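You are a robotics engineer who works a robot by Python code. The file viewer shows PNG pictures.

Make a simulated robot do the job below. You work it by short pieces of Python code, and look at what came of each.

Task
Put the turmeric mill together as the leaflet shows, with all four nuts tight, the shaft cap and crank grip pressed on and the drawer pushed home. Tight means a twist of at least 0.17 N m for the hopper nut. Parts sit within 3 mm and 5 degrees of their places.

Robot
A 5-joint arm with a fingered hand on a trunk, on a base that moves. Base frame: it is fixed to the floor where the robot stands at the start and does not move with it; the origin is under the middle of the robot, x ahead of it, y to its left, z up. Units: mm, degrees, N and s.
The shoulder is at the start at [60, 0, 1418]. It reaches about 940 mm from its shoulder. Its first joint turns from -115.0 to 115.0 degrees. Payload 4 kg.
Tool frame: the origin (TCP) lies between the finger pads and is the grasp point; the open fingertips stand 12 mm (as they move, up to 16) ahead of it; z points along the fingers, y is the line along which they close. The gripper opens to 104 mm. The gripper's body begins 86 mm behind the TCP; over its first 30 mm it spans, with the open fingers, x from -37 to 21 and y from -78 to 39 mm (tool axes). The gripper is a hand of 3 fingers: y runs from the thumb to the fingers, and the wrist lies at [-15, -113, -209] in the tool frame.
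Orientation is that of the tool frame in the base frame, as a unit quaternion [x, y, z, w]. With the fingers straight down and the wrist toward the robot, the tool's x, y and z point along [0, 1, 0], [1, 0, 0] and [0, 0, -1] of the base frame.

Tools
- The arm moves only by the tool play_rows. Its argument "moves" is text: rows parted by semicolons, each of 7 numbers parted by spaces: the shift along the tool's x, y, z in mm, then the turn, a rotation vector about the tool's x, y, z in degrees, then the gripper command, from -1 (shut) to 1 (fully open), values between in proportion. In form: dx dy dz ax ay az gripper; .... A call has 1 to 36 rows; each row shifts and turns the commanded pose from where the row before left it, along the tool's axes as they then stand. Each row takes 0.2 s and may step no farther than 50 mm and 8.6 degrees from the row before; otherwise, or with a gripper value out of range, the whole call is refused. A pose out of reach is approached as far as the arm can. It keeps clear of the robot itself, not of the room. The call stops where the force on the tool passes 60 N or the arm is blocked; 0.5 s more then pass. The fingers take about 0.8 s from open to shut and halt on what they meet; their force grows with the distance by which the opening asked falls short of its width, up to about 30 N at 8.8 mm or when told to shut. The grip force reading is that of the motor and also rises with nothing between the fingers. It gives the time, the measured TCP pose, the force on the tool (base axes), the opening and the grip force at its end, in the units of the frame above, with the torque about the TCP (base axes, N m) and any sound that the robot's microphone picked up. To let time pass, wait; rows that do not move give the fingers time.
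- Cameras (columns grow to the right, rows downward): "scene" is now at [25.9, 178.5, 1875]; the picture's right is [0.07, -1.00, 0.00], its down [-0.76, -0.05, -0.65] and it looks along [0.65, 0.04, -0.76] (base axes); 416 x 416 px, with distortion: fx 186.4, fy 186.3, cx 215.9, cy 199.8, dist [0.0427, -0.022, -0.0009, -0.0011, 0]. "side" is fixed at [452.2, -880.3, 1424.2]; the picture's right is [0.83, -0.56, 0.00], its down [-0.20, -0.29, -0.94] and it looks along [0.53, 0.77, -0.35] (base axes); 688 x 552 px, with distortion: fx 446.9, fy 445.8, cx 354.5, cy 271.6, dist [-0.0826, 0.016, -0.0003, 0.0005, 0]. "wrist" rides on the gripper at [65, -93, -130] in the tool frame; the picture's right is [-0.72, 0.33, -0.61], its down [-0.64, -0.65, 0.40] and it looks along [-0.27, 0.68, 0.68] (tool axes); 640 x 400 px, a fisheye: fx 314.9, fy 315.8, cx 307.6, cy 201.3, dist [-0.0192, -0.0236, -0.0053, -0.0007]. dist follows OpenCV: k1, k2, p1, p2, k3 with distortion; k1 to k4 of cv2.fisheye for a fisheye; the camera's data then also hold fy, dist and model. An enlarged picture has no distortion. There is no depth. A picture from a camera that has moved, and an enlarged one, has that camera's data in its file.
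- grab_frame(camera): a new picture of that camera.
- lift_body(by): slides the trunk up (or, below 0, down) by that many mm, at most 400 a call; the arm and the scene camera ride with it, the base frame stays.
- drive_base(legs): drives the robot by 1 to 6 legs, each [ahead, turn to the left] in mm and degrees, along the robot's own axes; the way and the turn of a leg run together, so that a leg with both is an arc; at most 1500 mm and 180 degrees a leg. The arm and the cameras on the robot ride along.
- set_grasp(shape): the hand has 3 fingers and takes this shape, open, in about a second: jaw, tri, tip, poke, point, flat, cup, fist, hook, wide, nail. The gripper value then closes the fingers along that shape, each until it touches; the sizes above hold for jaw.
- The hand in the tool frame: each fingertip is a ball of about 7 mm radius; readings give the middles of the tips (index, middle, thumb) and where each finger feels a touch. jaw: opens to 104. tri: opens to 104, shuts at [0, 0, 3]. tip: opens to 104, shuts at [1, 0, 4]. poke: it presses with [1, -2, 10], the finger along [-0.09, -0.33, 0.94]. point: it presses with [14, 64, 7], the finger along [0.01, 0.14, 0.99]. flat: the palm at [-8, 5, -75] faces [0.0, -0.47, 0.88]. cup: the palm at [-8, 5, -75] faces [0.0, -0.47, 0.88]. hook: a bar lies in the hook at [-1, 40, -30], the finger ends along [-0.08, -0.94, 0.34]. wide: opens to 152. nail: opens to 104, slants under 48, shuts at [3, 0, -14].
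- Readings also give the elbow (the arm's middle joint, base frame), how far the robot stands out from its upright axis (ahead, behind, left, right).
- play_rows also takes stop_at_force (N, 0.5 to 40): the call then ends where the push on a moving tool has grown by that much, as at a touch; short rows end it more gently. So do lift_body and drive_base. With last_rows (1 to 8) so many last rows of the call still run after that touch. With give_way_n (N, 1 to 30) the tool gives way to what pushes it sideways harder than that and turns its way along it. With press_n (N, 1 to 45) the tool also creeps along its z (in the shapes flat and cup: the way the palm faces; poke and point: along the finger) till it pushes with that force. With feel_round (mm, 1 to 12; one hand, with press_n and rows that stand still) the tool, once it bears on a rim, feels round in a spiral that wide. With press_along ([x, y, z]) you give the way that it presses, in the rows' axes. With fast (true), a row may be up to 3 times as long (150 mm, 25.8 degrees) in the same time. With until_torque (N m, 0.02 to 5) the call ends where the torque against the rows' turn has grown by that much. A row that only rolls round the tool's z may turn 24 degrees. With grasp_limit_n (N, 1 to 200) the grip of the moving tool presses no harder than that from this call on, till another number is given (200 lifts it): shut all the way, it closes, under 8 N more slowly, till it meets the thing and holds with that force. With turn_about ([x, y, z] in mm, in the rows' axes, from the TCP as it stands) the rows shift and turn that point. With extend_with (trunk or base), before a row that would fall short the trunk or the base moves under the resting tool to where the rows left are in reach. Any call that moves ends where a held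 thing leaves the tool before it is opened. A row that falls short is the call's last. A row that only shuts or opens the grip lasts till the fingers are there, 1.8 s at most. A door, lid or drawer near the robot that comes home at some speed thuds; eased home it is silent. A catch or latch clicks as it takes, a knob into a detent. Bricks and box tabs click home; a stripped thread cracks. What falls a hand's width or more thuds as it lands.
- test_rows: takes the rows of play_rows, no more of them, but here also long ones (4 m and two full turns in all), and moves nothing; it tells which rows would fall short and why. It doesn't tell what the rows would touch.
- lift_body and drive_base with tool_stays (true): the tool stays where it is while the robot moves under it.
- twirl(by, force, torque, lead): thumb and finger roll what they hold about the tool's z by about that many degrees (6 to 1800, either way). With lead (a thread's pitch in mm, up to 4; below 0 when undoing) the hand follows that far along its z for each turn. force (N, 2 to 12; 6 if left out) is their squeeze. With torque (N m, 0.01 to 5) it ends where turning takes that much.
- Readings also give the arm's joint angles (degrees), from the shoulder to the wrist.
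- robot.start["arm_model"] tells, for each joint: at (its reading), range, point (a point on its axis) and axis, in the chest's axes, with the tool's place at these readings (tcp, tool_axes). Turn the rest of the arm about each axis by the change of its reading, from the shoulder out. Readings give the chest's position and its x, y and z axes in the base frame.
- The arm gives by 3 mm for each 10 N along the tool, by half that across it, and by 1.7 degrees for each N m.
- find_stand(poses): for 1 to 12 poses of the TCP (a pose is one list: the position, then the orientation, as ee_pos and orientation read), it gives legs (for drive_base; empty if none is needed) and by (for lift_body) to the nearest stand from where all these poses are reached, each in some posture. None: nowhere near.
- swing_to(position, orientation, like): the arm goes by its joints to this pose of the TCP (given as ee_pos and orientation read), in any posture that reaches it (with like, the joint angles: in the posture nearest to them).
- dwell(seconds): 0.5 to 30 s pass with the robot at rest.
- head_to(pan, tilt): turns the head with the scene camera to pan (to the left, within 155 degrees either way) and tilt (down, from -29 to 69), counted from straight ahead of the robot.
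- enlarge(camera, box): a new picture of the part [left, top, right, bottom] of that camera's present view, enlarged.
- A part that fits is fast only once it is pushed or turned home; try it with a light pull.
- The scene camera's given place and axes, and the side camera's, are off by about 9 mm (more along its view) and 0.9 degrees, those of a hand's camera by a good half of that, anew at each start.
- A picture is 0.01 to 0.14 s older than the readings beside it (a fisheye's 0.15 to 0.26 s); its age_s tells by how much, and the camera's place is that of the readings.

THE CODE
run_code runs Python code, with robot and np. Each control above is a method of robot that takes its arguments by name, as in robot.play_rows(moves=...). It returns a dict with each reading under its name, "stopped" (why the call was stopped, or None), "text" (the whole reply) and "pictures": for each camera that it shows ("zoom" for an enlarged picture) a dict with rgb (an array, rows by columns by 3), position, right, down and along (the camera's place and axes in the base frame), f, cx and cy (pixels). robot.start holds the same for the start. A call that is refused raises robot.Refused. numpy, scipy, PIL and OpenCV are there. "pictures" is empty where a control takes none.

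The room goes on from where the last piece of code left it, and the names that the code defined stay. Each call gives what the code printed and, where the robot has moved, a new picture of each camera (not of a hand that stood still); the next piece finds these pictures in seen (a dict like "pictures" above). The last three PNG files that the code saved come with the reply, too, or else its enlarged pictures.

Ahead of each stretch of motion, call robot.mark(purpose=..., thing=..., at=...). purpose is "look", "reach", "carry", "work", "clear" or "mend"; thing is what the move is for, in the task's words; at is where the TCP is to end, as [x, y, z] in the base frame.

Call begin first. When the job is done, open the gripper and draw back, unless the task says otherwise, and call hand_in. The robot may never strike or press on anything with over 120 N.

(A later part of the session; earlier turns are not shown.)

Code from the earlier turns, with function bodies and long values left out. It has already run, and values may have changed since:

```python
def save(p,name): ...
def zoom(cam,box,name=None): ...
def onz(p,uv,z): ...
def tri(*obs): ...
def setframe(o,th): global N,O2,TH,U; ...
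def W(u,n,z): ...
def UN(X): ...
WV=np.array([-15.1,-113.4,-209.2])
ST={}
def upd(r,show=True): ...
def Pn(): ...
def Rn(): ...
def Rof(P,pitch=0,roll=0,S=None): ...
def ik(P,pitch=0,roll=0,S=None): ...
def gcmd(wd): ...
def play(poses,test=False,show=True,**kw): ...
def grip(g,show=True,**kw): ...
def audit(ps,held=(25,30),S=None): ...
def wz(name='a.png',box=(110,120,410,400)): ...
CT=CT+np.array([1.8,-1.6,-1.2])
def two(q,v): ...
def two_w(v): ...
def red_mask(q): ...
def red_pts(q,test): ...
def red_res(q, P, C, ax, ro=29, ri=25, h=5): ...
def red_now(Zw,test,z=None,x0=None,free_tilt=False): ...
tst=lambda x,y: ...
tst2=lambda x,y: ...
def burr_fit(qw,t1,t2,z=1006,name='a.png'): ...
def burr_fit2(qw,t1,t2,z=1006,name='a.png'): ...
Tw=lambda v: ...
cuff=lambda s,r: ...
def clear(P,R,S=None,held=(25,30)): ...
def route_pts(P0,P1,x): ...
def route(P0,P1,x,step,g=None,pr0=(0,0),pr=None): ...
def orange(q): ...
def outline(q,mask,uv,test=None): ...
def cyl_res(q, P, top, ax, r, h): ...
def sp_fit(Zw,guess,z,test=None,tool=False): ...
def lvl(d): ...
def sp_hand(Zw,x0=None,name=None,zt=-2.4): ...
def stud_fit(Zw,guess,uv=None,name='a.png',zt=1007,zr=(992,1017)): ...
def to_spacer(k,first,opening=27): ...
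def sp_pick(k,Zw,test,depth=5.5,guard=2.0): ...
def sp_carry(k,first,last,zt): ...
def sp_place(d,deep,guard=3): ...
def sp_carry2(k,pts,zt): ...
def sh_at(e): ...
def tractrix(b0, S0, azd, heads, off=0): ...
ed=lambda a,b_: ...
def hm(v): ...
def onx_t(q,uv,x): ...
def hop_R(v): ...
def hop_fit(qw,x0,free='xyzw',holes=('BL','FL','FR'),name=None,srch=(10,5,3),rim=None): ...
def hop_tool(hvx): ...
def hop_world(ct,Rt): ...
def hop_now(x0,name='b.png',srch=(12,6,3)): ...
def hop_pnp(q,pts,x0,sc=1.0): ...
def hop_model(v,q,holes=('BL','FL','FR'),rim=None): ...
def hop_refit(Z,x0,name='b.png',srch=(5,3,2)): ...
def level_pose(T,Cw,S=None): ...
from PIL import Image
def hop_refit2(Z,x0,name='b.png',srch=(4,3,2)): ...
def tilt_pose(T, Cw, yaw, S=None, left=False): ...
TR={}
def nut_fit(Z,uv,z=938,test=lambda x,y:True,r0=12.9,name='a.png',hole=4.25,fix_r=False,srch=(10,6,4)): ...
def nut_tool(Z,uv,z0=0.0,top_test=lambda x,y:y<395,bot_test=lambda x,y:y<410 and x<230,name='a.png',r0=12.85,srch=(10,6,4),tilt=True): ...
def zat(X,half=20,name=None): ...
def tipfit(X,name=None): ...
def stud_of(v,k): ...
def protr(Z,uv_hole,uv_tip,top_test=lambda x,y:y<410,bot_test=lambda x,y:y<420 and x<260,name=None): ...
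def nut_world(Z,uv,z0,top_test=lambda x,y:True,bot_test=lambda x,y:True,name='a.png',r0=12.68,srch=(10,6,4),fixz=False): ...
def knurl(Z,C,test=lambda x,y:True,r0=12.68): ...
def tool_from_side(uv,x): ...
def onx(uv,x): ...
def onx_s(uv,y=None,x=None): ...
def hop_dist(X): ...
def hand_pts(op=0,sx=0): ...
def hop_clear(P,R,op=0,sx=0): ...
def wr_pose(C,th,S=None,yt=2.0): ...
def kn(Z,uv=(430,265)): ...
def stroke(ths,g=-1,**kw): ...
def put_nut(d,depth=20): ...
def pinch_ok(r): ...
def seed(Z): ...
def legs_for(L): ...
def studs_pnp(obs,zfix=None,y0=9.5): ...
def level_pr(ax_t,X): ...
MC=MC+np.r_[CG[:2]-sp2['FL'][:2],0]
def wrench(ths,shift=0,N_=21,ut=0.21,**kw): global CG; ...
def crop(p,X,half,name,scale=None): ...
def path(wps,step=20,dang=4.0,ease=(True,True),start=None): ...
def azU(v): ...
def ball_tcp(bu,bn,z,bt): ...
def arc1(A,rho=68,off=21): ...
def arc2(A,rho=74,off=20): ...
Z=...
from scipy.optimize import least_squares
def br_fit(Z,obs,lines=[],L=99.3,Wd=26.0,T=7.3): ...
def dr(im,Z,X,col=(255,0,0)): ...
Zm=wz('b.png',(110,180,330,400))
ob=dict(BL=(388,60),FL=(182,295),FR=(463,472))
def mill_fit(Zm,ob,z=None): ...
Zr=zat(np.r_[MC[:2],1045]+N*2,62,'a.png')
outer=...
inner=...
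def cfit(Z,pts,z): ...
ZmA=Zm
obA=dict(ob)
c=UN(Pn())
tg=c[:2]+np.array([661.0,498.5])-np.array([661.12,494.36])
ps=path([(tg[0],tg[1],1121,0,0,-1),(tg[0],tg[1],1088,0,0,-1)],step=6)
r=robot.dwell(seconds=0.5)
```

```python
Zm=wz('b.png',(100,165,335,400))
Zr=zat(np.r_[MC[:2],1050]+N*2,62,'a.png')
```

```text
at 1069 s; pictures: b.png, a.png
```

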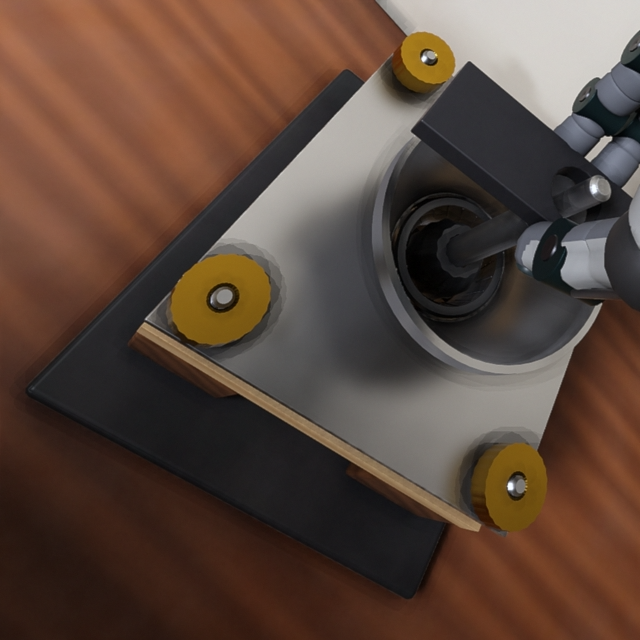

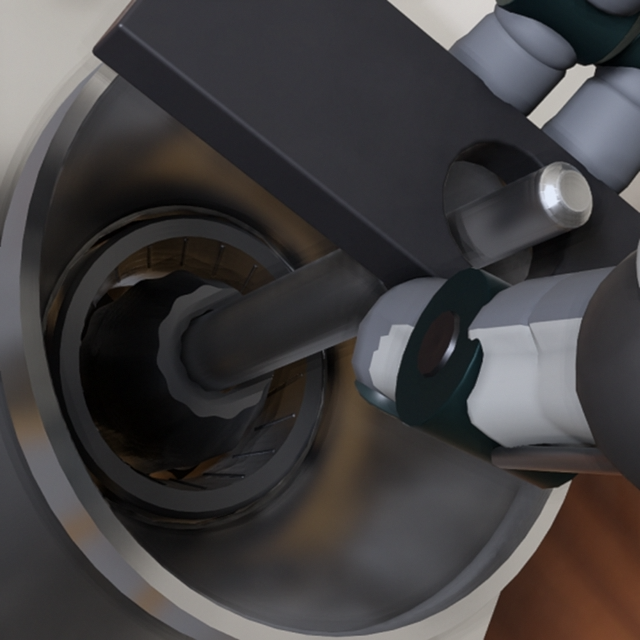

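```python
obB=dict(BL=(429,57),FL=(224,297),FR=(519,486))
for z in (1022.6,1018,1013):
    S_={k:UN(onz(Zm,uv,z))[:2] for k,uv in obB.items()}
    print(z,{k:v_.round(1).tolist() for k,v_ in S_.items()},np.linalg.norm(S_['BL']-S_['FL']).round(1),np.linalg.norm(S_['FR']-S_['FL']).round(1),((S_['BL']+S_['FR'])/2).round(1))
for k in obB:
    t=tri((ZmA,obA[k]),(Zm,obB[k])); print(k,UN(t[0]).round(1),t[1])
inner2=[(112,80),(75,140),(52,210),(42,300),(50,380),(75,460),(120,535),(180,592),(250,622),(320,633),(400,622),(480,585),(530,530),(555,490)]
outer2=[(100,66),(58,125),(32,200),(21,290),(28,380),(55,465),(103,545),(165,605),(230,636),(470,615),(535,550),(565,497)]
for z in (1053,1048,1044):
    print(z,cfit(Zr,outer2,z),cfit(Zr,inner2,z))
for z in (1103,1100,1096): print(z,UN(onz(Zr,(569,193),z)).round(1))
x,fun,f,M=br_fit(Z,dict(FLt=(131,53),NLt=(46,163),NLb=(24,181),NRt=(527,546),NRb=(494,554)),[(('FLt','FRt'),(428,303)),(('NLt','NRt'),(268,349)),(('NRt','FRt'),(532,520))])
print(x.round(2),'axis az',azU(f((-1,0,0))-f((0,0,0))),'centre',UN(f((0,0,0))))
```

```text
1022.6 {'BL': [596.7, 541.6], 'FL': [616.0, 433.7], 'FR': [725.0, 452.9]} 109.6 110.7 [660.9 497.3]
1018 {'BL': [596.3, 545.1], 'FL': [616.0, 434.6], 'FR': [727.6, 454.4]} 112.3 113.4 [662.  499.7]
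1013 {'BL': [595.8, 548.9], 'FL': [616.1, 435.6], 'FR': [730.5, 455.9]} 115.1 116.2 [663.2 502.4]
BL [ 596.2  547.5 1014.9] [0.3, 0.3]
FL [ 615.3  422.3 1078.1] [0.2, 0.2]
FR [ 727.9  454.  1017.8] [0.5, 0.5]
1053 (array([660.21, 496.62,  43.53]), np.float64(0.23)) (array([660.27, 496.66,  41.17]), np.float64(0.43))
1048 (array([661.62, 499.77,  44.86]), np.float64(0.24)) (array([661.69, 499.81,  42.43]), np.float64(0.45))
1044 (array([662.75, 502.29,  45.93]), np.float64(0.25)) (array([662.82, 502.34,  43.45]), np.float64(0.46))
1103 [ 659.2  494.2 1103. ]
1100 [ 660.4  496.8 1100. ]
1096 [ 662.   500.4 1096. ]
[-2.59  1.42  1.58 -0.01 -1.78  1.75] axis az 9.484792543740447 centre [ 661.25  500.06 1085.62]
at 1069 s; pictures: none, as the robot has not moved
```

```python
ZmB=Zm; ZrB=Zr
c=UN(Pn())
tg=c[:2]+np.array([660.8,498.4])-np.array([661.25,500.06])
ps=path([(tg[0],tg[1],1078,0,0,-1),(tg[0],tg[1],1070,0,0,-1)],step=4.5,ease=(True,False))+path([(tg[0],tg[1],1050,0,0,-1)],step=2,ease=(False,False),start=np.array([tg[0],tg[1],1070,0,0,-1]))
r=play(ps,stop_at_force=2.0)
r=robot.dwell(seconds=0.5); upd(r); print(r['mean force'],r['torque'],r.get('touch'))
W0=robot.grab_frame(camera='wrist')['pictures']['wrist']
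Z=zat(Pn(),85,'a.png'); Zr=zat(Pn()+Rn()@np.array([15,-5,8]),55,'b.png')
Zs=zoom('scene',(160,155,200,195),'c.png')
```

```text
t1072 P [1204.9   -4.3 1058.3] UN [ 659.39  496.35 1058.3 ] ypr [52.41  0.04 -0.18] F [ 0.1  0.8 -0.3] w 21.6 g 7.3 stop stopped in row 12: the force on the tool changed by as much as was asked; the commanded pose now lies on the row's line, as far along as the tool got
t1072 P [1205.    -4.2 1058.1] UN [ 659.38  496.49 1058.1 ] ypr [52.41  0.04 -0.18] F [ 0.5 -0.4 -0.1] w 21.8 g 7.0 stop None
[0.27, 0.12, 0.19] [0.03, -0.03, 0.01] [[4.8, 12.5, 4.0], [-9.9, 12.1, 3.8], [-1.0, -15.6, 2.4]]
at 1073 s; pictures: scene, wrist, side, a.png, b.png, c.png
```

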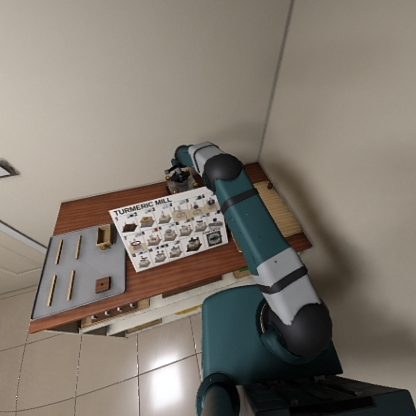

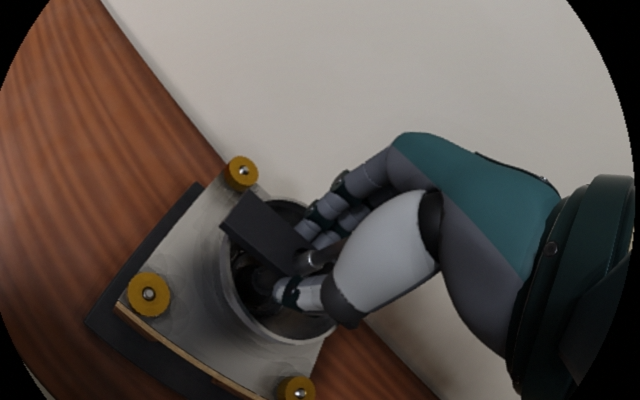

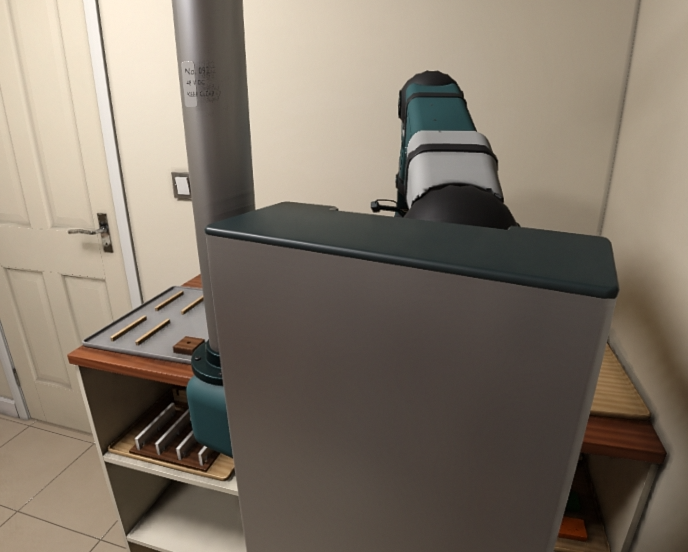

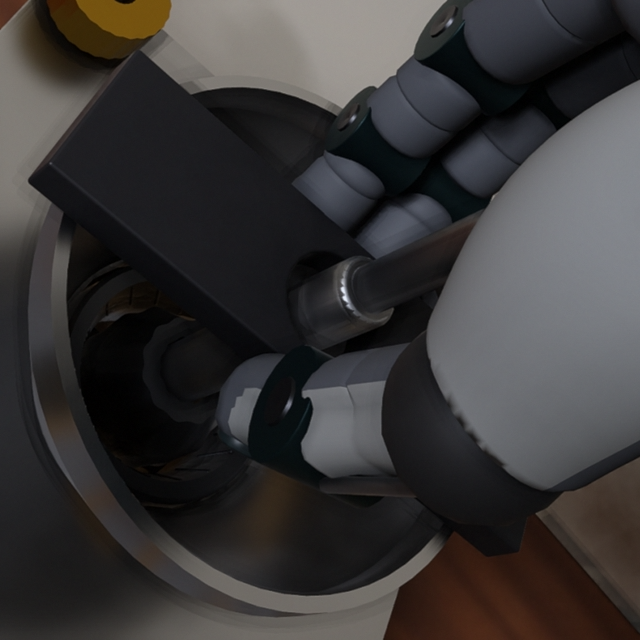

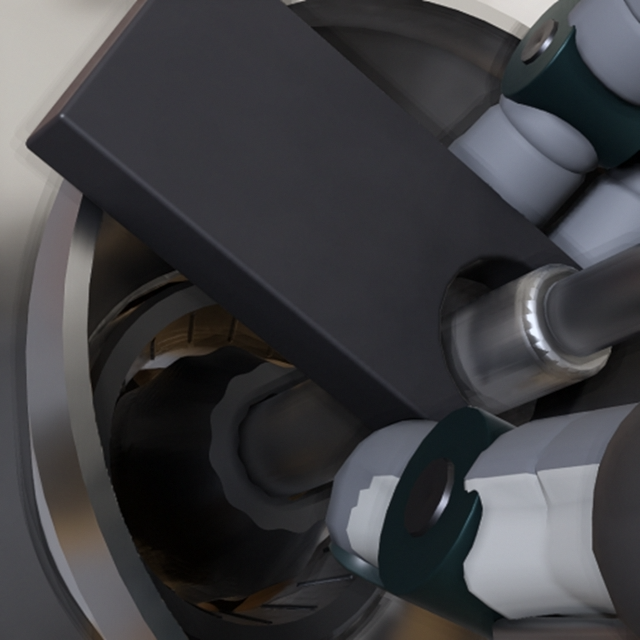

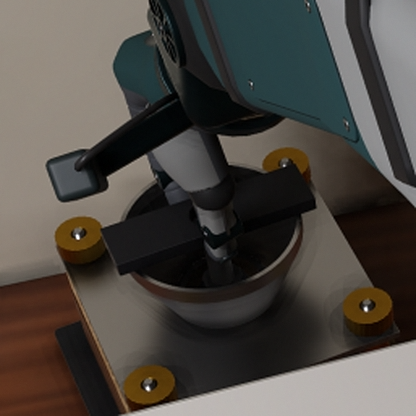

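```python
x,fun,f,M=br_fit(Z,dict(FLt=(136,48),NLt=(50,163),NLb=(29,180),NRt=(518,551),NRb=(487,556)),[(('FLt','FRt'),(370,256)),(('NLt','NRt'),(275,353)),(('NRt','FRt'),(526,520))])
print(x.round(2),fun.round(1),'axis az',azU(f((-1,0,0))-f((0,0,0))),'centre',UN(f((0,0,0))))
for k,m_ in M.items(): print(k,UN(f(m_)).round(1))
outer3=[(62,222),(53,300),(58,370),(80,440),(120,510),(175,570),(240,605),(310,613),(380,598),(430,565),(450,535),(215,77),(270,80),(325,97)]
inner3=[(76,228),(67,300),(73,365),(95,435),(135,500),(190,555),(250,587),(310,595),(375,580),(420,548),(440,522),(205,90),(265,90),(330,114)]
for z in (1053,1050,1047,1044):
    print(z,cfit(Z,outer3,z),cfit(Z,inner3,z),'step',UN(onz(Z,(366,291),z+16)).round(1))
Zs=zoom('scene',(166,168,194,188),'c.png')
Zr=zat(Pn()+Rn()@np.array([42,-10,10]),22,'b.png')
Zr2=zat(Pn()+Rn()@np.array([-46,-14,10]),22,'a.png')
```

```text
[-1.39  0.06 -1.81 -0.06  0.86  1.16] [ 1.5  0.7 -0.5  0.1 -1.8  0.7  0.2  0.6 -0.7 -0.1  0.1  2.3  0.2] axis az 10.332738511097487 centre [ 660.74  496.82 1059.91]
FLt [ 609.6  500.7 1060.6]
NLt [ 614.2  475.1 1060.5]
NLb [ 614.1  475.1 1053.2]
NRt [ 711.9  492.9 1059.2]
NRb [ 711.8  492.9 1051.9]
FRt [ 707.2  518.5 1059.3]
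1053 (array([660.12, 495.83,  43.67]), np.float64(0.25)) (array([659.77, 495.66,  41.08]), np.float64(0.16)) step [ 660.4  496.4 1069. ]
1050 (array([661.15, 498.12,  44.62]), np.float64(0.25)) (array([660.79, 497.94,  41.98]), np.float64(0.17)) step [ 661.6  499.  1066. ]
1047 (array([662.18, 500.41,  45.58]), np.float64(0.26)) (array([661.81, 500.22,  42.88]), np.float64(0.17)) step [ 662.7  501.6 1063. ]
1044 (array([663.21, 502.69,  46.54]), np.float64(0.26)) (array([662.84, 502.51,  43.79]), np.float64(0.17)) step [ 663.9  504.2 1060. ]
at 1073 s; pictures: c.png, b.png, a.png
```

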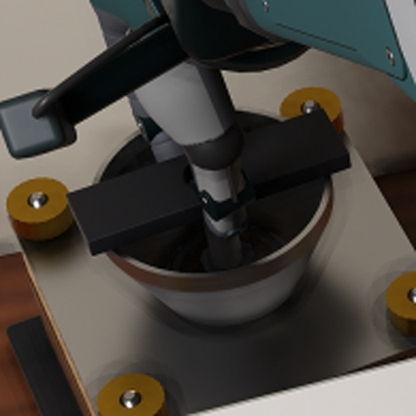

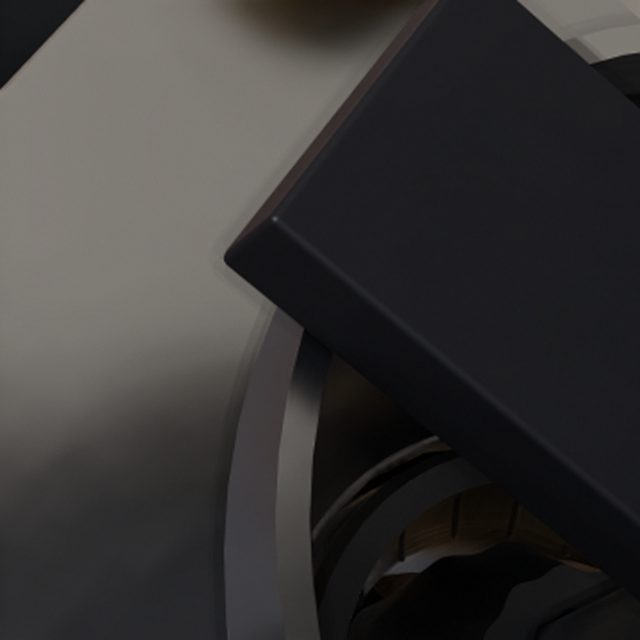

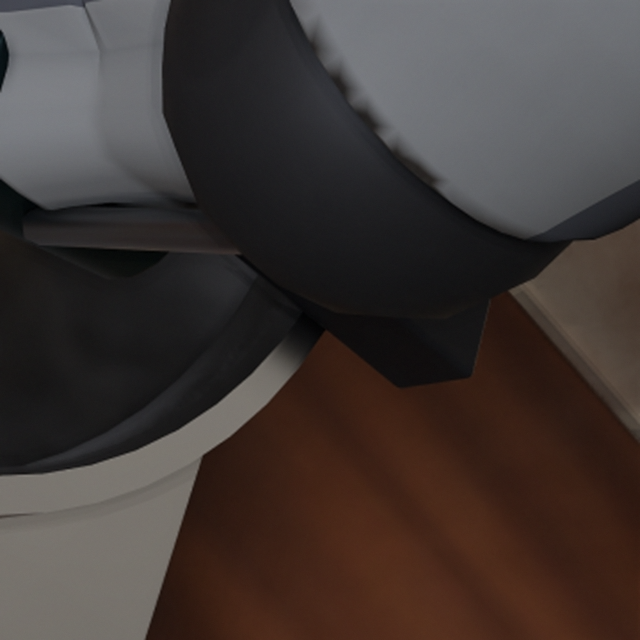

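```python
BRC=f((0,0,0)).copy()
save(TR['purple'],'a.png'); save(TR['purple2'],'b.png'); save(TR['crank3'],'c.png')
print(UN(TR['purple']['T'][0]),UN(TR['purple2']['T'][0]))
```

```text
[1008.62  138.46  968.2 ] [1094.15  125.36  963.  ]
at 1073 s; pictures: a.png, b.png, c.png
```

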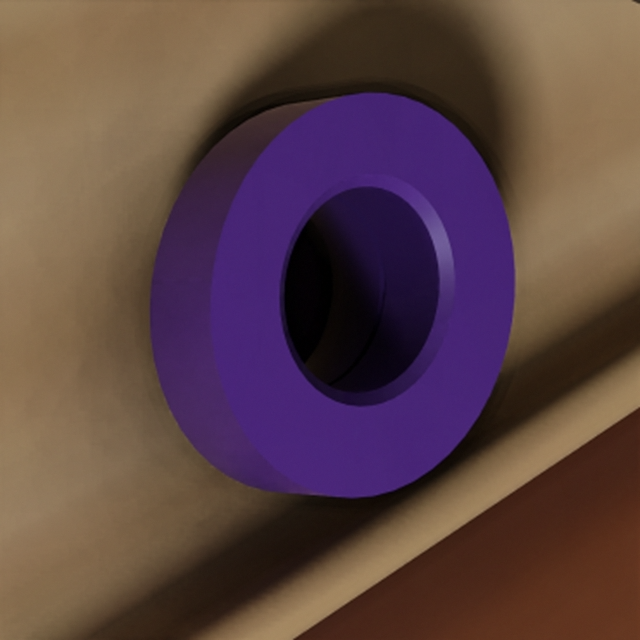

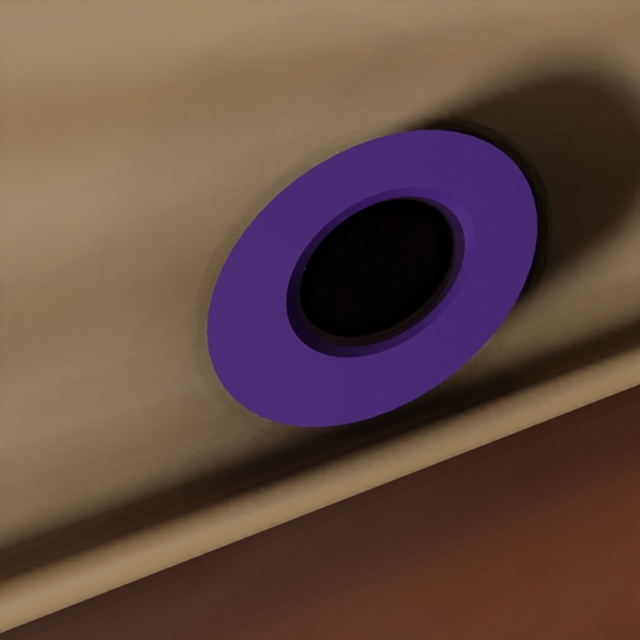

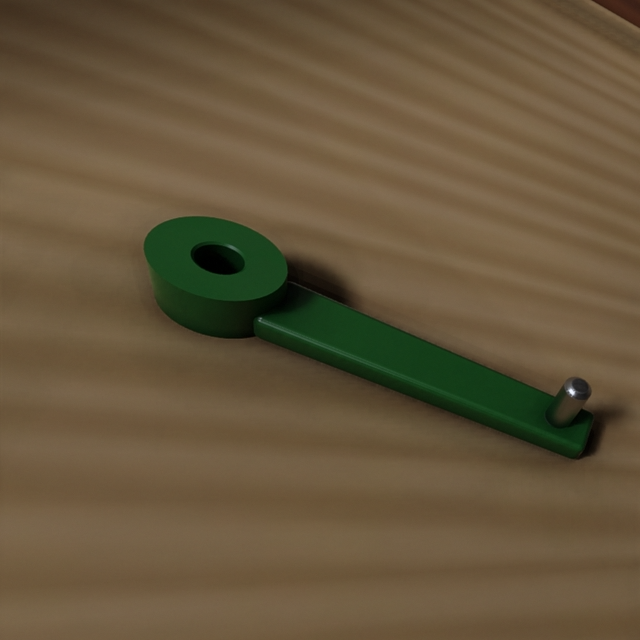

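```python
q=TR['purple2']
print(UN(onz(q,(378,272),938)),[UN(onz(q,uv,934)).round(1) for uv in [(100,545),(100,585),(500,395),(500,435)]])
q=TR['purple']
print(UN(onz(q,(366,292),938)),[UN(onz(q,uv,934)).round(1) for uv in [(300,590),(300,630),(600,385),(600,425)]])
c=UN(Pn())
robot.mark(purpose='clear',thing='black bridge',at=[float(v) for v in W(c[0],c[1],1095)])
r=grip(gcmd(34))
g34=gcmd(34); g36=gcmd(36)
tP=ball_tcp(984,91,965,(-2.2,0.3))
wps=[(c[0],c[1],1078,0,0,g34),(c[0]+6,c[1]+1,1100,0,0,g36),(705,497,1120,0,0,g36),(800,478,1118,0,0,g36),(905,435,1098,0,0,g36),(962,335,1055,0,0,g36),(980,200,1010,0,0,g36),(tP[0],tP[1]+14,982,0,0,g36),(tP[0],tP[1],965,0,0,g36)]
ps=path(wps[:2],step=12,ease=(True,False))+path(wps[2:],step=30,ease=(False,True),start=np.array(wps[1]))
print(len(ps)); ok=audit(ps,held=(25,13))
print([ik(p[0],0,0)[0].round(0) for p in ps[-3:]])
if ok:
    robot.mark(purpose='reach',thing='purple bushing',at=[float(v) for v in W(tP[0],tP[1],939)])
    r=play(ps+[ps[-1]]*3)
    W0=robot.grab_frame(camera='wrist')['pictures']['wrist']
    Z=zat(W(984,88,935),40,'a.png')
    Zs=zoom('scene',(166,166,194,190),'c.png')
```

```text
[988.63  87.55 938.  ] [array([972. ,  71.9, 934. ]), array([972.4,  69. , 934. ]), array([999.3,  73.3, 934. ]), array([999.5,  69.9, 934. ])]
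[988.49  88.91 938.  ] [array([981. ,  73.4, 934. ]), array([980.4,  71.2, 934. ]), array([1007.9,   75.1,  934. ]), array([1007. ,   72.7,  934. ])]
t1074 P [1205.    -4.2 1057.9] UN [ 659.38  496.49 1057.9 ] ypr [52.41  0.04 -0.18] F [ 0.1  0.9 -0.9] w 32.6 g 0.0 stop None
tips [[6.4, 25.1, 4.0], [-10.4, 24.2, 3.9], [0.4, -24.9, 3.8]] touch None
28
rows 28 leaflet gap 43 cam at [ 950.88  368.3  1068.44] D 278..632 wall 36
[array([ 15.,  36., 142., -36.]), array([ 16.,  39., 145., -41.]), array([ 17.,  42., 145., -44.])]
t1080 P [1110.6 -513.   966. ] UN [981.05  91.12 966.  ] ypr [11.81  0.08 -0.15] F [ 0.3  0.2 -0.1] w 33.8 g 0.1 stop None
at 1080 s; pictures: scene, wrist, side, a.png, c.png
```

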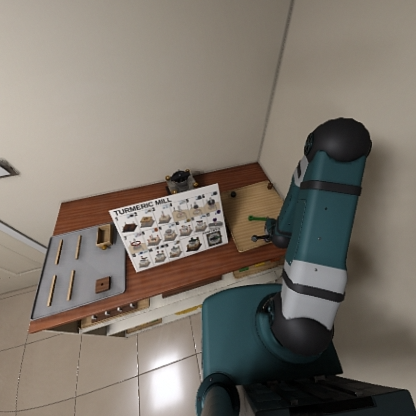

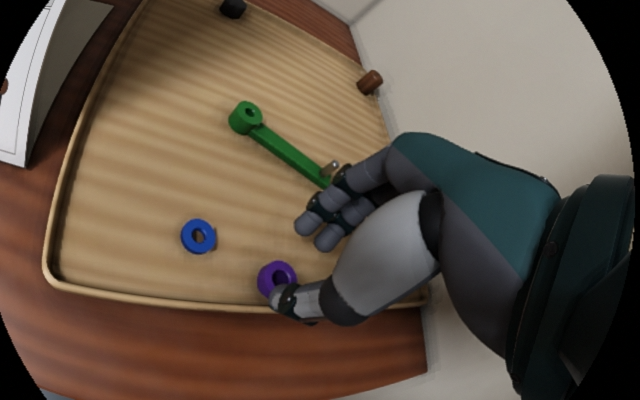

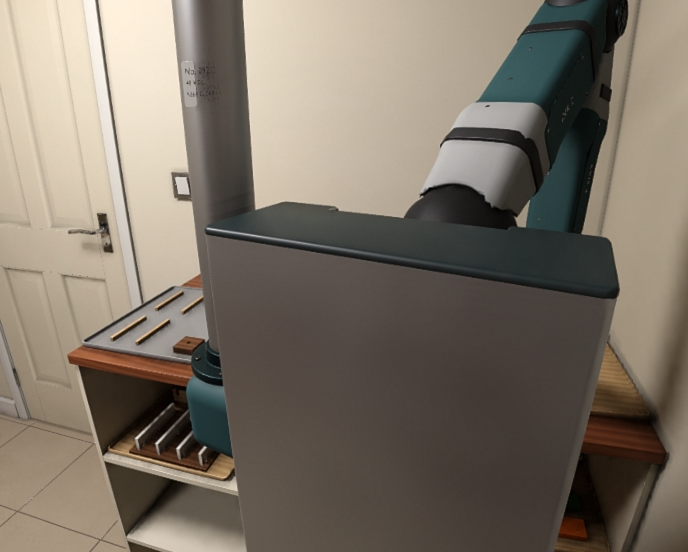

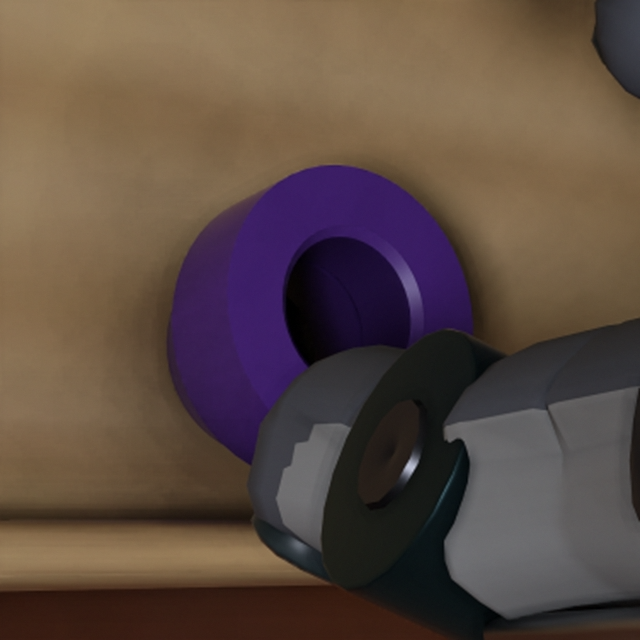

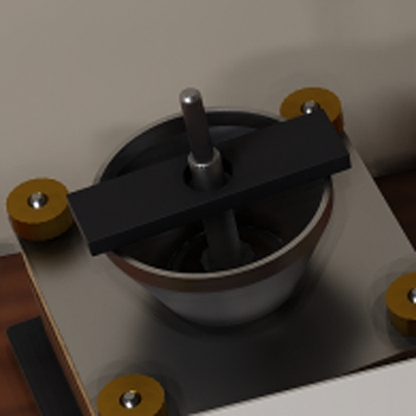

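```python
ZP=Z
top=[(335,165),(280,180),(248,215),(232,265),(231,320),(245,370),(390,178),(435,215),(462,265),(472,320)]
flb=[(215,222),(188,262),(175,310),(180,365),(205,420),(240,455)]
base=[(168,325),(168,355),(176,388)]
for z in (936,938,940,942): print(z,cfit(Z,top,z))
for z in (929,931,933): 
    X=np.array([UN(onz(Z,p,z))[:2] for p in flb]); print('flb',z,X.round(1).tolist())
print('base',[UN(onz(Z,p,924.7)).round(1) for p in base])
print('rim',[UN(onz(Z,p,934)).round(1) for p in [(50,522),(50,590),(240,520),(240,586)]])
Zt=wz('b.png',(30,215,130,315))
Zt2=wz('c.png',(200,0,300,100))
Zc_=zat(W(990,205,935),62,'a.png'); TR['crank4']=Zc_
```

```text
936 (array([-49654.09, 180895.17, 187757.89]), np.float64(5.49))
938 (array([-62265.93, 225879.47, 234476.96]), np.float64(5.42))
940 (array([-28226.69, 104375.01, 108294.82]), np.float64(5.35))
942 (array([-59753.  , 216889.55, 225142.98]), np.float64(5.28))
flb 929 [[979.3, 98.7], [976.7, 95.0], [975.5, 90.8], [976.0, 86.3], [978.4, 82.0], [981.7, 79.4]]
flb 931 [[978.1, 98.0], [975.5, 94.3], [974.3, 90.2], [974.8, 85.8], [977.2, 81.5], [980.5, 79.0]]
flb 933 [[976.9, 97.4], [974.4, 93.7], [973.2, 89.6], [973.7, 85.2], [976.0, 81.1], [979.3, 78.5]]
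base [array([977.3,  90.7, 924.7]), array([977.3,  88.2, 924.7]), array([978.1,  85.5, 924.7])]
rim [array([962.2,  72.5, 934. ]), array([962.3,  67.6, 934. ]), array([978.6,  73.3, 934. ]), array([978.6,  68.4, 934. ])]
at 1080 s; pictures: b.png, c.png, a.png
```

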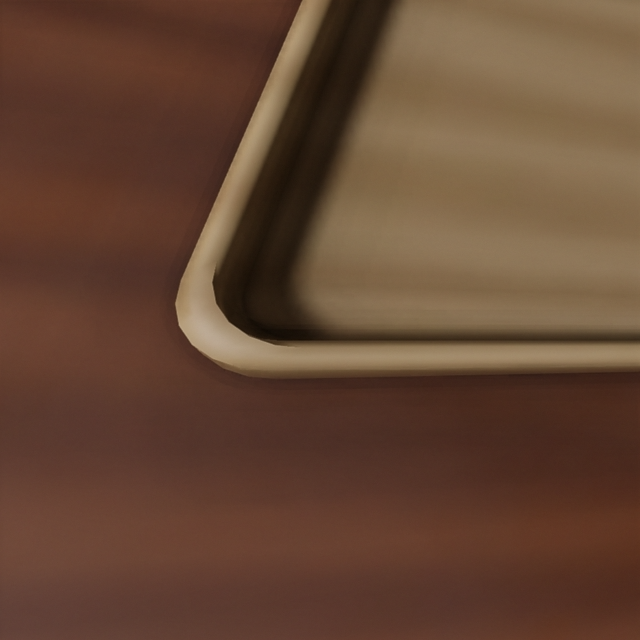

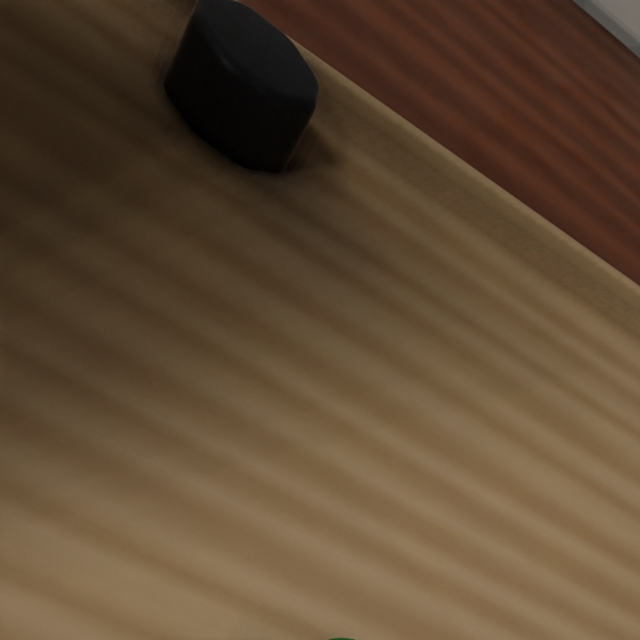

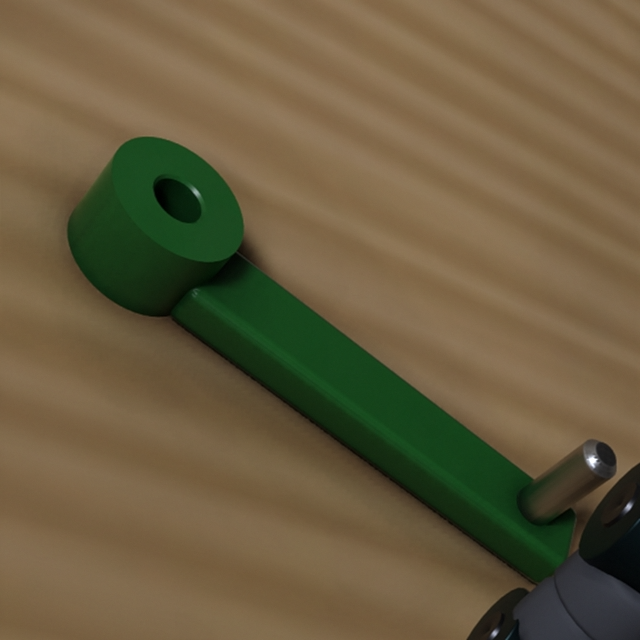

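```python
def cfit(Z,pts,z):
    X=np.array([UN(onz(Z,p,z))[:2] for p in pts])
    A=np.c_[2*X,np.ones(len(X))]; b=(X**2).sum(1); s=np.linalg.lstsq(A,b,rcond=None)[0]; v0=[s[0],s[1],np.sqrt(s[2]+s[0]**2+s[1]**2)]
    s=least_squares(lambda v: np.linalg.norm(X-v[:2],axis=1)-v[2],v0); return s.x.round(2),round(float(s.fun.std()),2)
for z in (936,938,940,942): print(z,cfit(ZP,top,z))
for z in (929,931,933): print('flb',z,cfit(ZP,flb,z))
im=Zt2['rgb'].astype(float); im=255*(im/255)**0.6
Image.fromarray(im[60:360,330:640].astype(np.uint8)).resize((775,750),Image.BICUBIC).save('a.png')
# near rim from two views
for nm,q,uvs in (('P',ZP,[(50,556),(240,553)]),('p1',TR['purple'],[(300,610),(600,405)]),('p2',TR['purple2'],[(100,565),(500,415)])):
    print(nm,UN(q['position']).round(0),[[UN(onz(q,uv,z))[:2].round(1).tolist() for uv in uvs] for z in (930,934)])
```

```text
936 (array([988.83,  90.72,  12.4 ]), 0.1)
938 (array([987.47,  90.11,  12.25]), 0.1)
940 (array([986.12,  89.51,  12.09]), 0.1)
942 (array([984.76,  88.9 ,  11.94]), 0.1)
flb 929 (array([987.4 ,  89.89,  11.94]), 0.04)
flb 931 (array([986.12,  89.32,  11.8 ]), 0.04)
flb 933 (array([984.83,  88.75,  11.65]), 0.04)
P [ 880.   42. 1097.] [[[964.3, 70.7], [981.1, 71.5]], [[962.3, 70.0], [978.6, 70.8]]]
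p1 [ 898.  121. 1098.] [[[982.7, 71.1], [1010.1, 72.8]], [[980.7, 72.3], [1007.5, 73.9]]]
p2 [ 985.   93. 1092.] [[[971.9, 69.8], [999.8, 71.1]], [[972.2, 70.4], [999.4, 71.6]]]
at 1080 s; pictures: a.png
```

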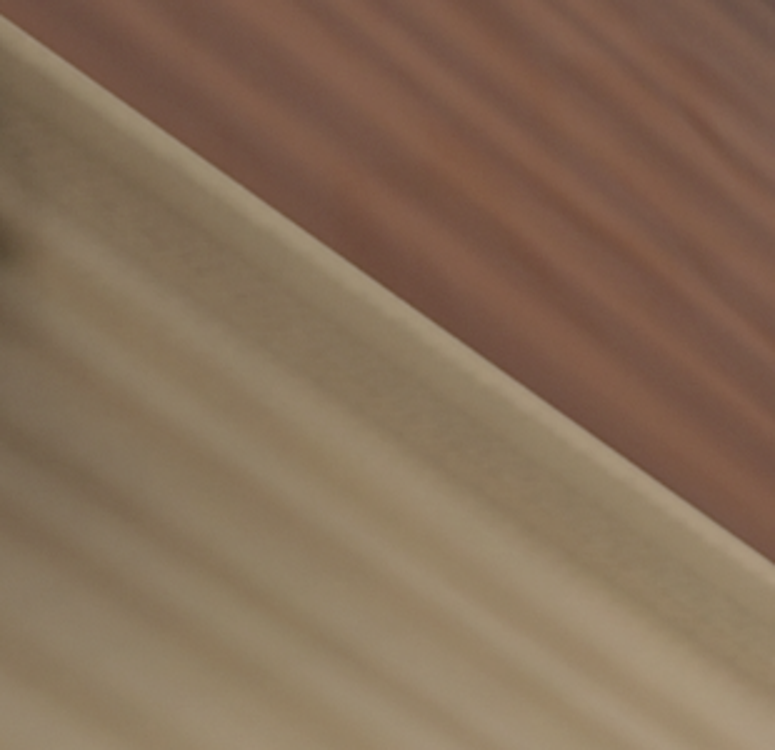

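```python
cP=np.array([986.3,89.6])
R=Rof(W(*cP,940),0,0); ey=UN(W(0,0,0)+R[:,1])[:2]-UN(W(0,0,0))[:2]; ex_=UN(W(0,0,0)+R[:,0])[:2]-UN(W(0,0,0))[:2]
t0=cP+ey*2.5+ex_*1.0
gg=ST['g']
w0=[(*t0,955,0,0,gg),(*t0,947.6,0,0,gg)]
ps0=path(w0,step=5)
w1=[(*(t0+ey*s),z,0,0,gg) for s,z in ((8,947.5),(14,946.8),(19,943.5),(23,939.8))]
ps1=path(w1,step=4,start=np.array(w0[-1]))
print(len(ps0),len(ps1),ik(ps0[-1][0],0,0))
robot.mark(purpose='reach',thing='purple bushing',at=[float(v) for v in ps1[-1][0]])
r=play(ps0+ps1+[ps1[-1]]*2,stop_at_force=4); print(r['fingertips'],r.get('touch'))
W0=robot.grab_frame(camera='wrist')['pictures']['wrist']
Z=zat(Pn(),45,'a.png')
```

```text
6 8 (array([ 17.6 ,  45.46, 143.53, -45.99]), np.float64(288.48670538975284))
t1084 P [1138.2 -512.   941.1] UN [998.42 112.59 941.1 ] ypr [11.21  0.15 -0.29] F [-1.  -0.2  0.5] w 33.8 g 0.1 stop None
[[6.4, 25.1, 4.0], [-11.5, 25.3, 3.1], [0.5, -25.1, 3.4]] None
at 1084 s; pictures: scene, wrist, side, a.png
```

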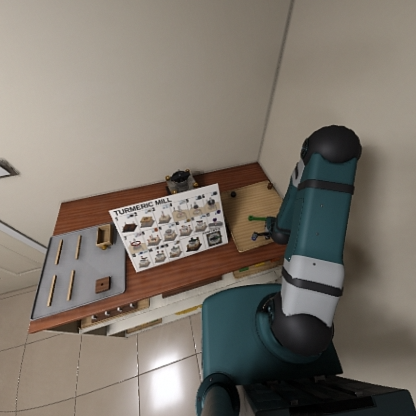

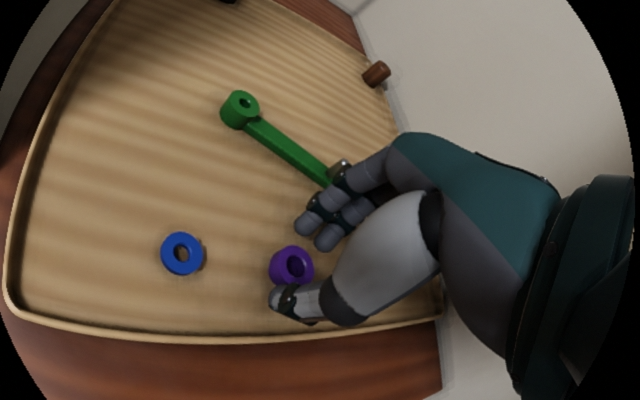

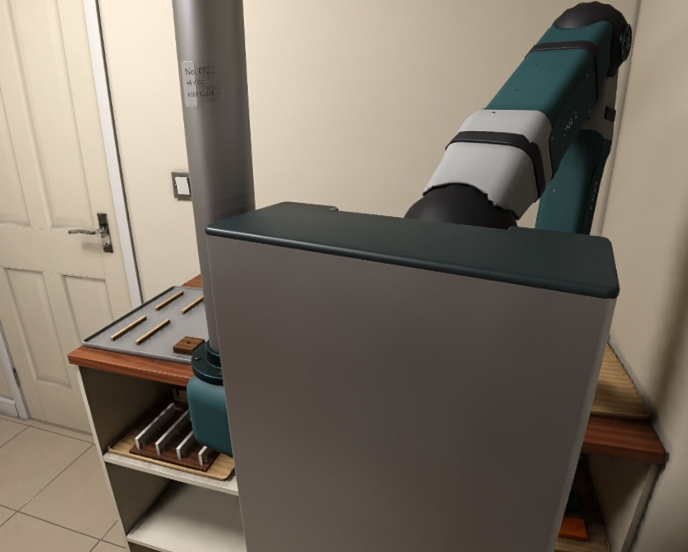

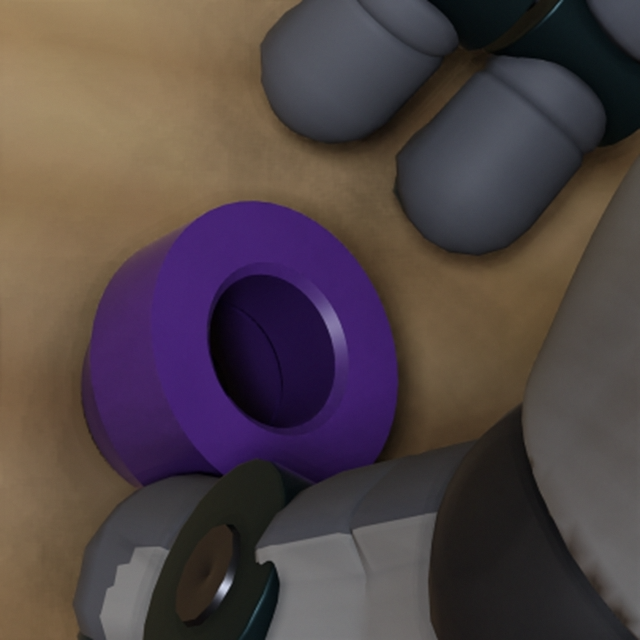

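```python
top=[(245,202),(195,219),(165,258),(152,315),(165,380),(195,440),(300,215),(350,258),(385,315),(398,380),(388,440)]
cf=cfit(Z,top,939.7); print(cf)
X=W(cf[0][0],cf[0][1],939.7); xt=Rn().T@(X-Pn()); print(xt)
d=xt-np.array([-2.2,0.3,xt[2]])
gg=ST['g']
r=robot.play_rows(moves=f'{d[0]/2:.2f} {d[1]/2:.2f} 0.3 0 0 0 {gg}; {d[0]/2:.2f} {d[1]/2:.2f} 0.2 0 0 0 {gg}; 0 0 0 0 0 0 -1; 0 0 0 0 0 0 -1; 0 0 0 0 0 0 -1',grasp_limit_n=6); upd(r); ST['g']=-1
r=robot.dwell(seconds=0.5); upd(r); print(r['mean force'],r['fingertips'],r.get('touch'))
W0=robot.grab_frame(camera='wrist')['pictures']['wrist']
Z=zat(Pn(),40,'a.png')
```

```text
(array([995.41, 110.48,  11.91]), 0.21)
[ 1.58 -3.33  1.39]
t1086 P [1134.3 -510.3  941.1] UN [994.58 110.77 941.1 ] ypr [11.8   0.18  0.24] F [ 0.2 -0.3  0.4] w 14.2 g 5.2 stop None
t1086 P [1134.3 -510.3  941.1] UN [994.58 110.77 941.1 ] ypr [11.8   0.18  0.24] F [-0.3 -0.2 -0.4] w 14.1 g 3.7 stop None
[0.1, 0.09, -0.07] [[6.6, 14.4, 4.9], [-12.4, 11.9, 4.4], [0.4, -18.5, 2.5]] [[5.9, 8.3, 3.8], [-8.0, 7.3, 4.2], [1.0, -12.8, 2.9]]
at 1086 s; pictures: scene, wrist, side, a.png
```

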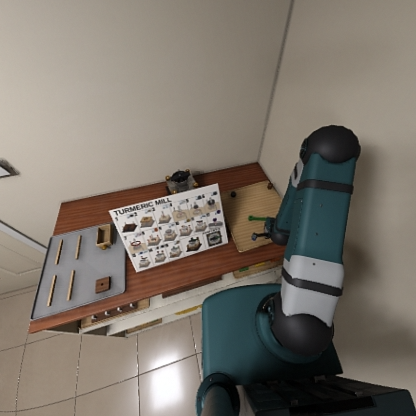

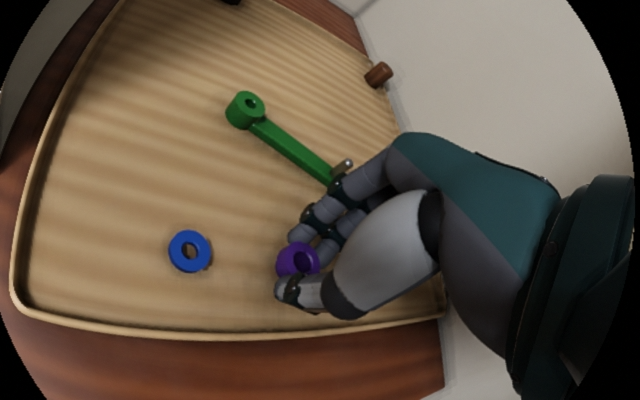

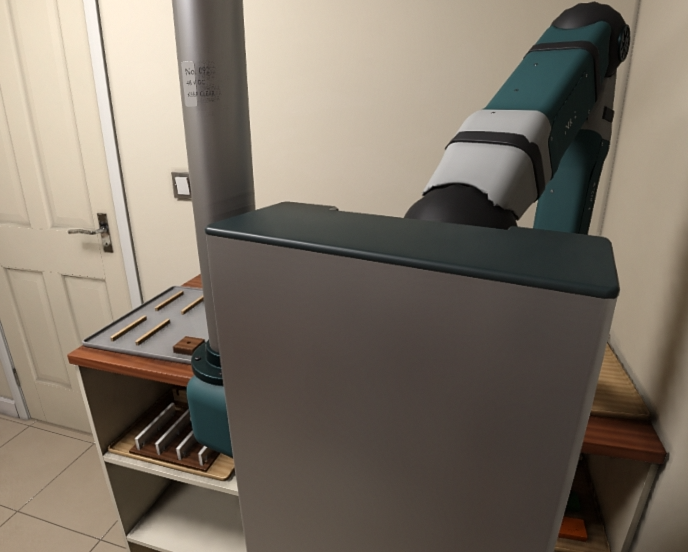

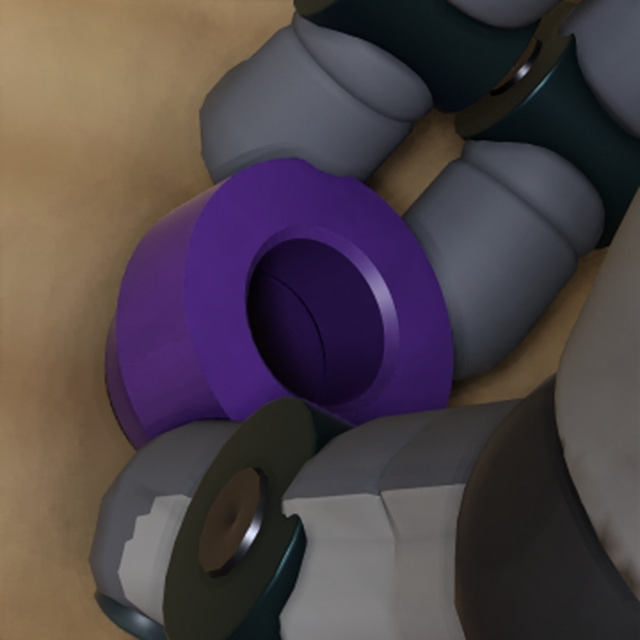

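```python
c=UN(Pn())
SH=np.array([660.3,496.3])
robot.mark(purpose='carry',thing='purple bushing',at=[float(v) for v in W(*SH,1070)])
ps0=path([(c[0],c[1]+1,952,0,0,-1),(c[0]-1,c[1]+8,968,0,0,-1)],step=8,ease=(True,False))
r=play(ps0); print(r['fingertips'],r.get('touch'))
if r.get('touch') and all(t is not None for t in r['touch']) and r['width']>11:
    tS=ball_tcp(*SH,1126,(-1.8,0.0))
    wps=[(985,165,992,0,0,-1),(972,255,1025,0,0,-1),(957,340,1062,0,0,-1),(900,440,1105,0,0,-1),(785,484,1126,0,0,-1),(*tS,0,0,-1)]
    ps=path(wps,step=23)
    print(len(ps)); ok=audit(ps,held=(25,17))
    if ok:
        r=play(ps+[ps[-1]]*2); print(r['fingertips'],r.get('touch'))
        r=robot.dwell(seconds=0.5); upd(r)
W0=robot.grab_frame(camera='wrist')['pictures']['wrist']
Z=zat(Pn()+Rn()@np.array([0,0,18]),45,'a.png'); Zm=wz('b.png',(110,180,330,400))
```

```text
t1088 P [1138.5 -504.1  968. ] UN [992.66 118.01 968.  ] ypr [12.43 -0.25 -0.09] F [-0.2 -1.   0. ] w 14.1 g 4.5 stop None
[[6.6, 14.4, 4.9], [-12.1, 10.5, 3.7], [0.4, -18.5, 2.5]] [[6.5, 8.6, 4.8], [-7.1, 6.6, 3.1], [0.9, -12.8, 2.8]]
29
rows 29 leaflet gap 43 cam at [ 946.89  369.43 1074.59] D 308..632 wall 38
t1094 P [1206.5   -2.3 1124. ] UN [ 658.94  498.87 1124.  ] ypr [52.34 -0.25  0.06] F [-1.  -0.7 -0.4] w 12.3 g 4.4 stop None
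[[6.0, 14.4, 4.9], [-12.1, 10.5, 3.7], [0.2, -18.7, 3.9]] [[5.7, 10.1, 4.9], [-8.0, 6.8, 3.7], [1.4, -13.0, 3.6]]
t1094 P [1206.3   -2.3 1124.1] UN [ 658.8   498.72 1124.1 ] ypr [52.34 -0.25  0.06] F [0.1 0.1 1. ] w 12.3 g 4.0 stop None
at 1094 s; pictures: scene, wrist, side, a.png, b.png
```

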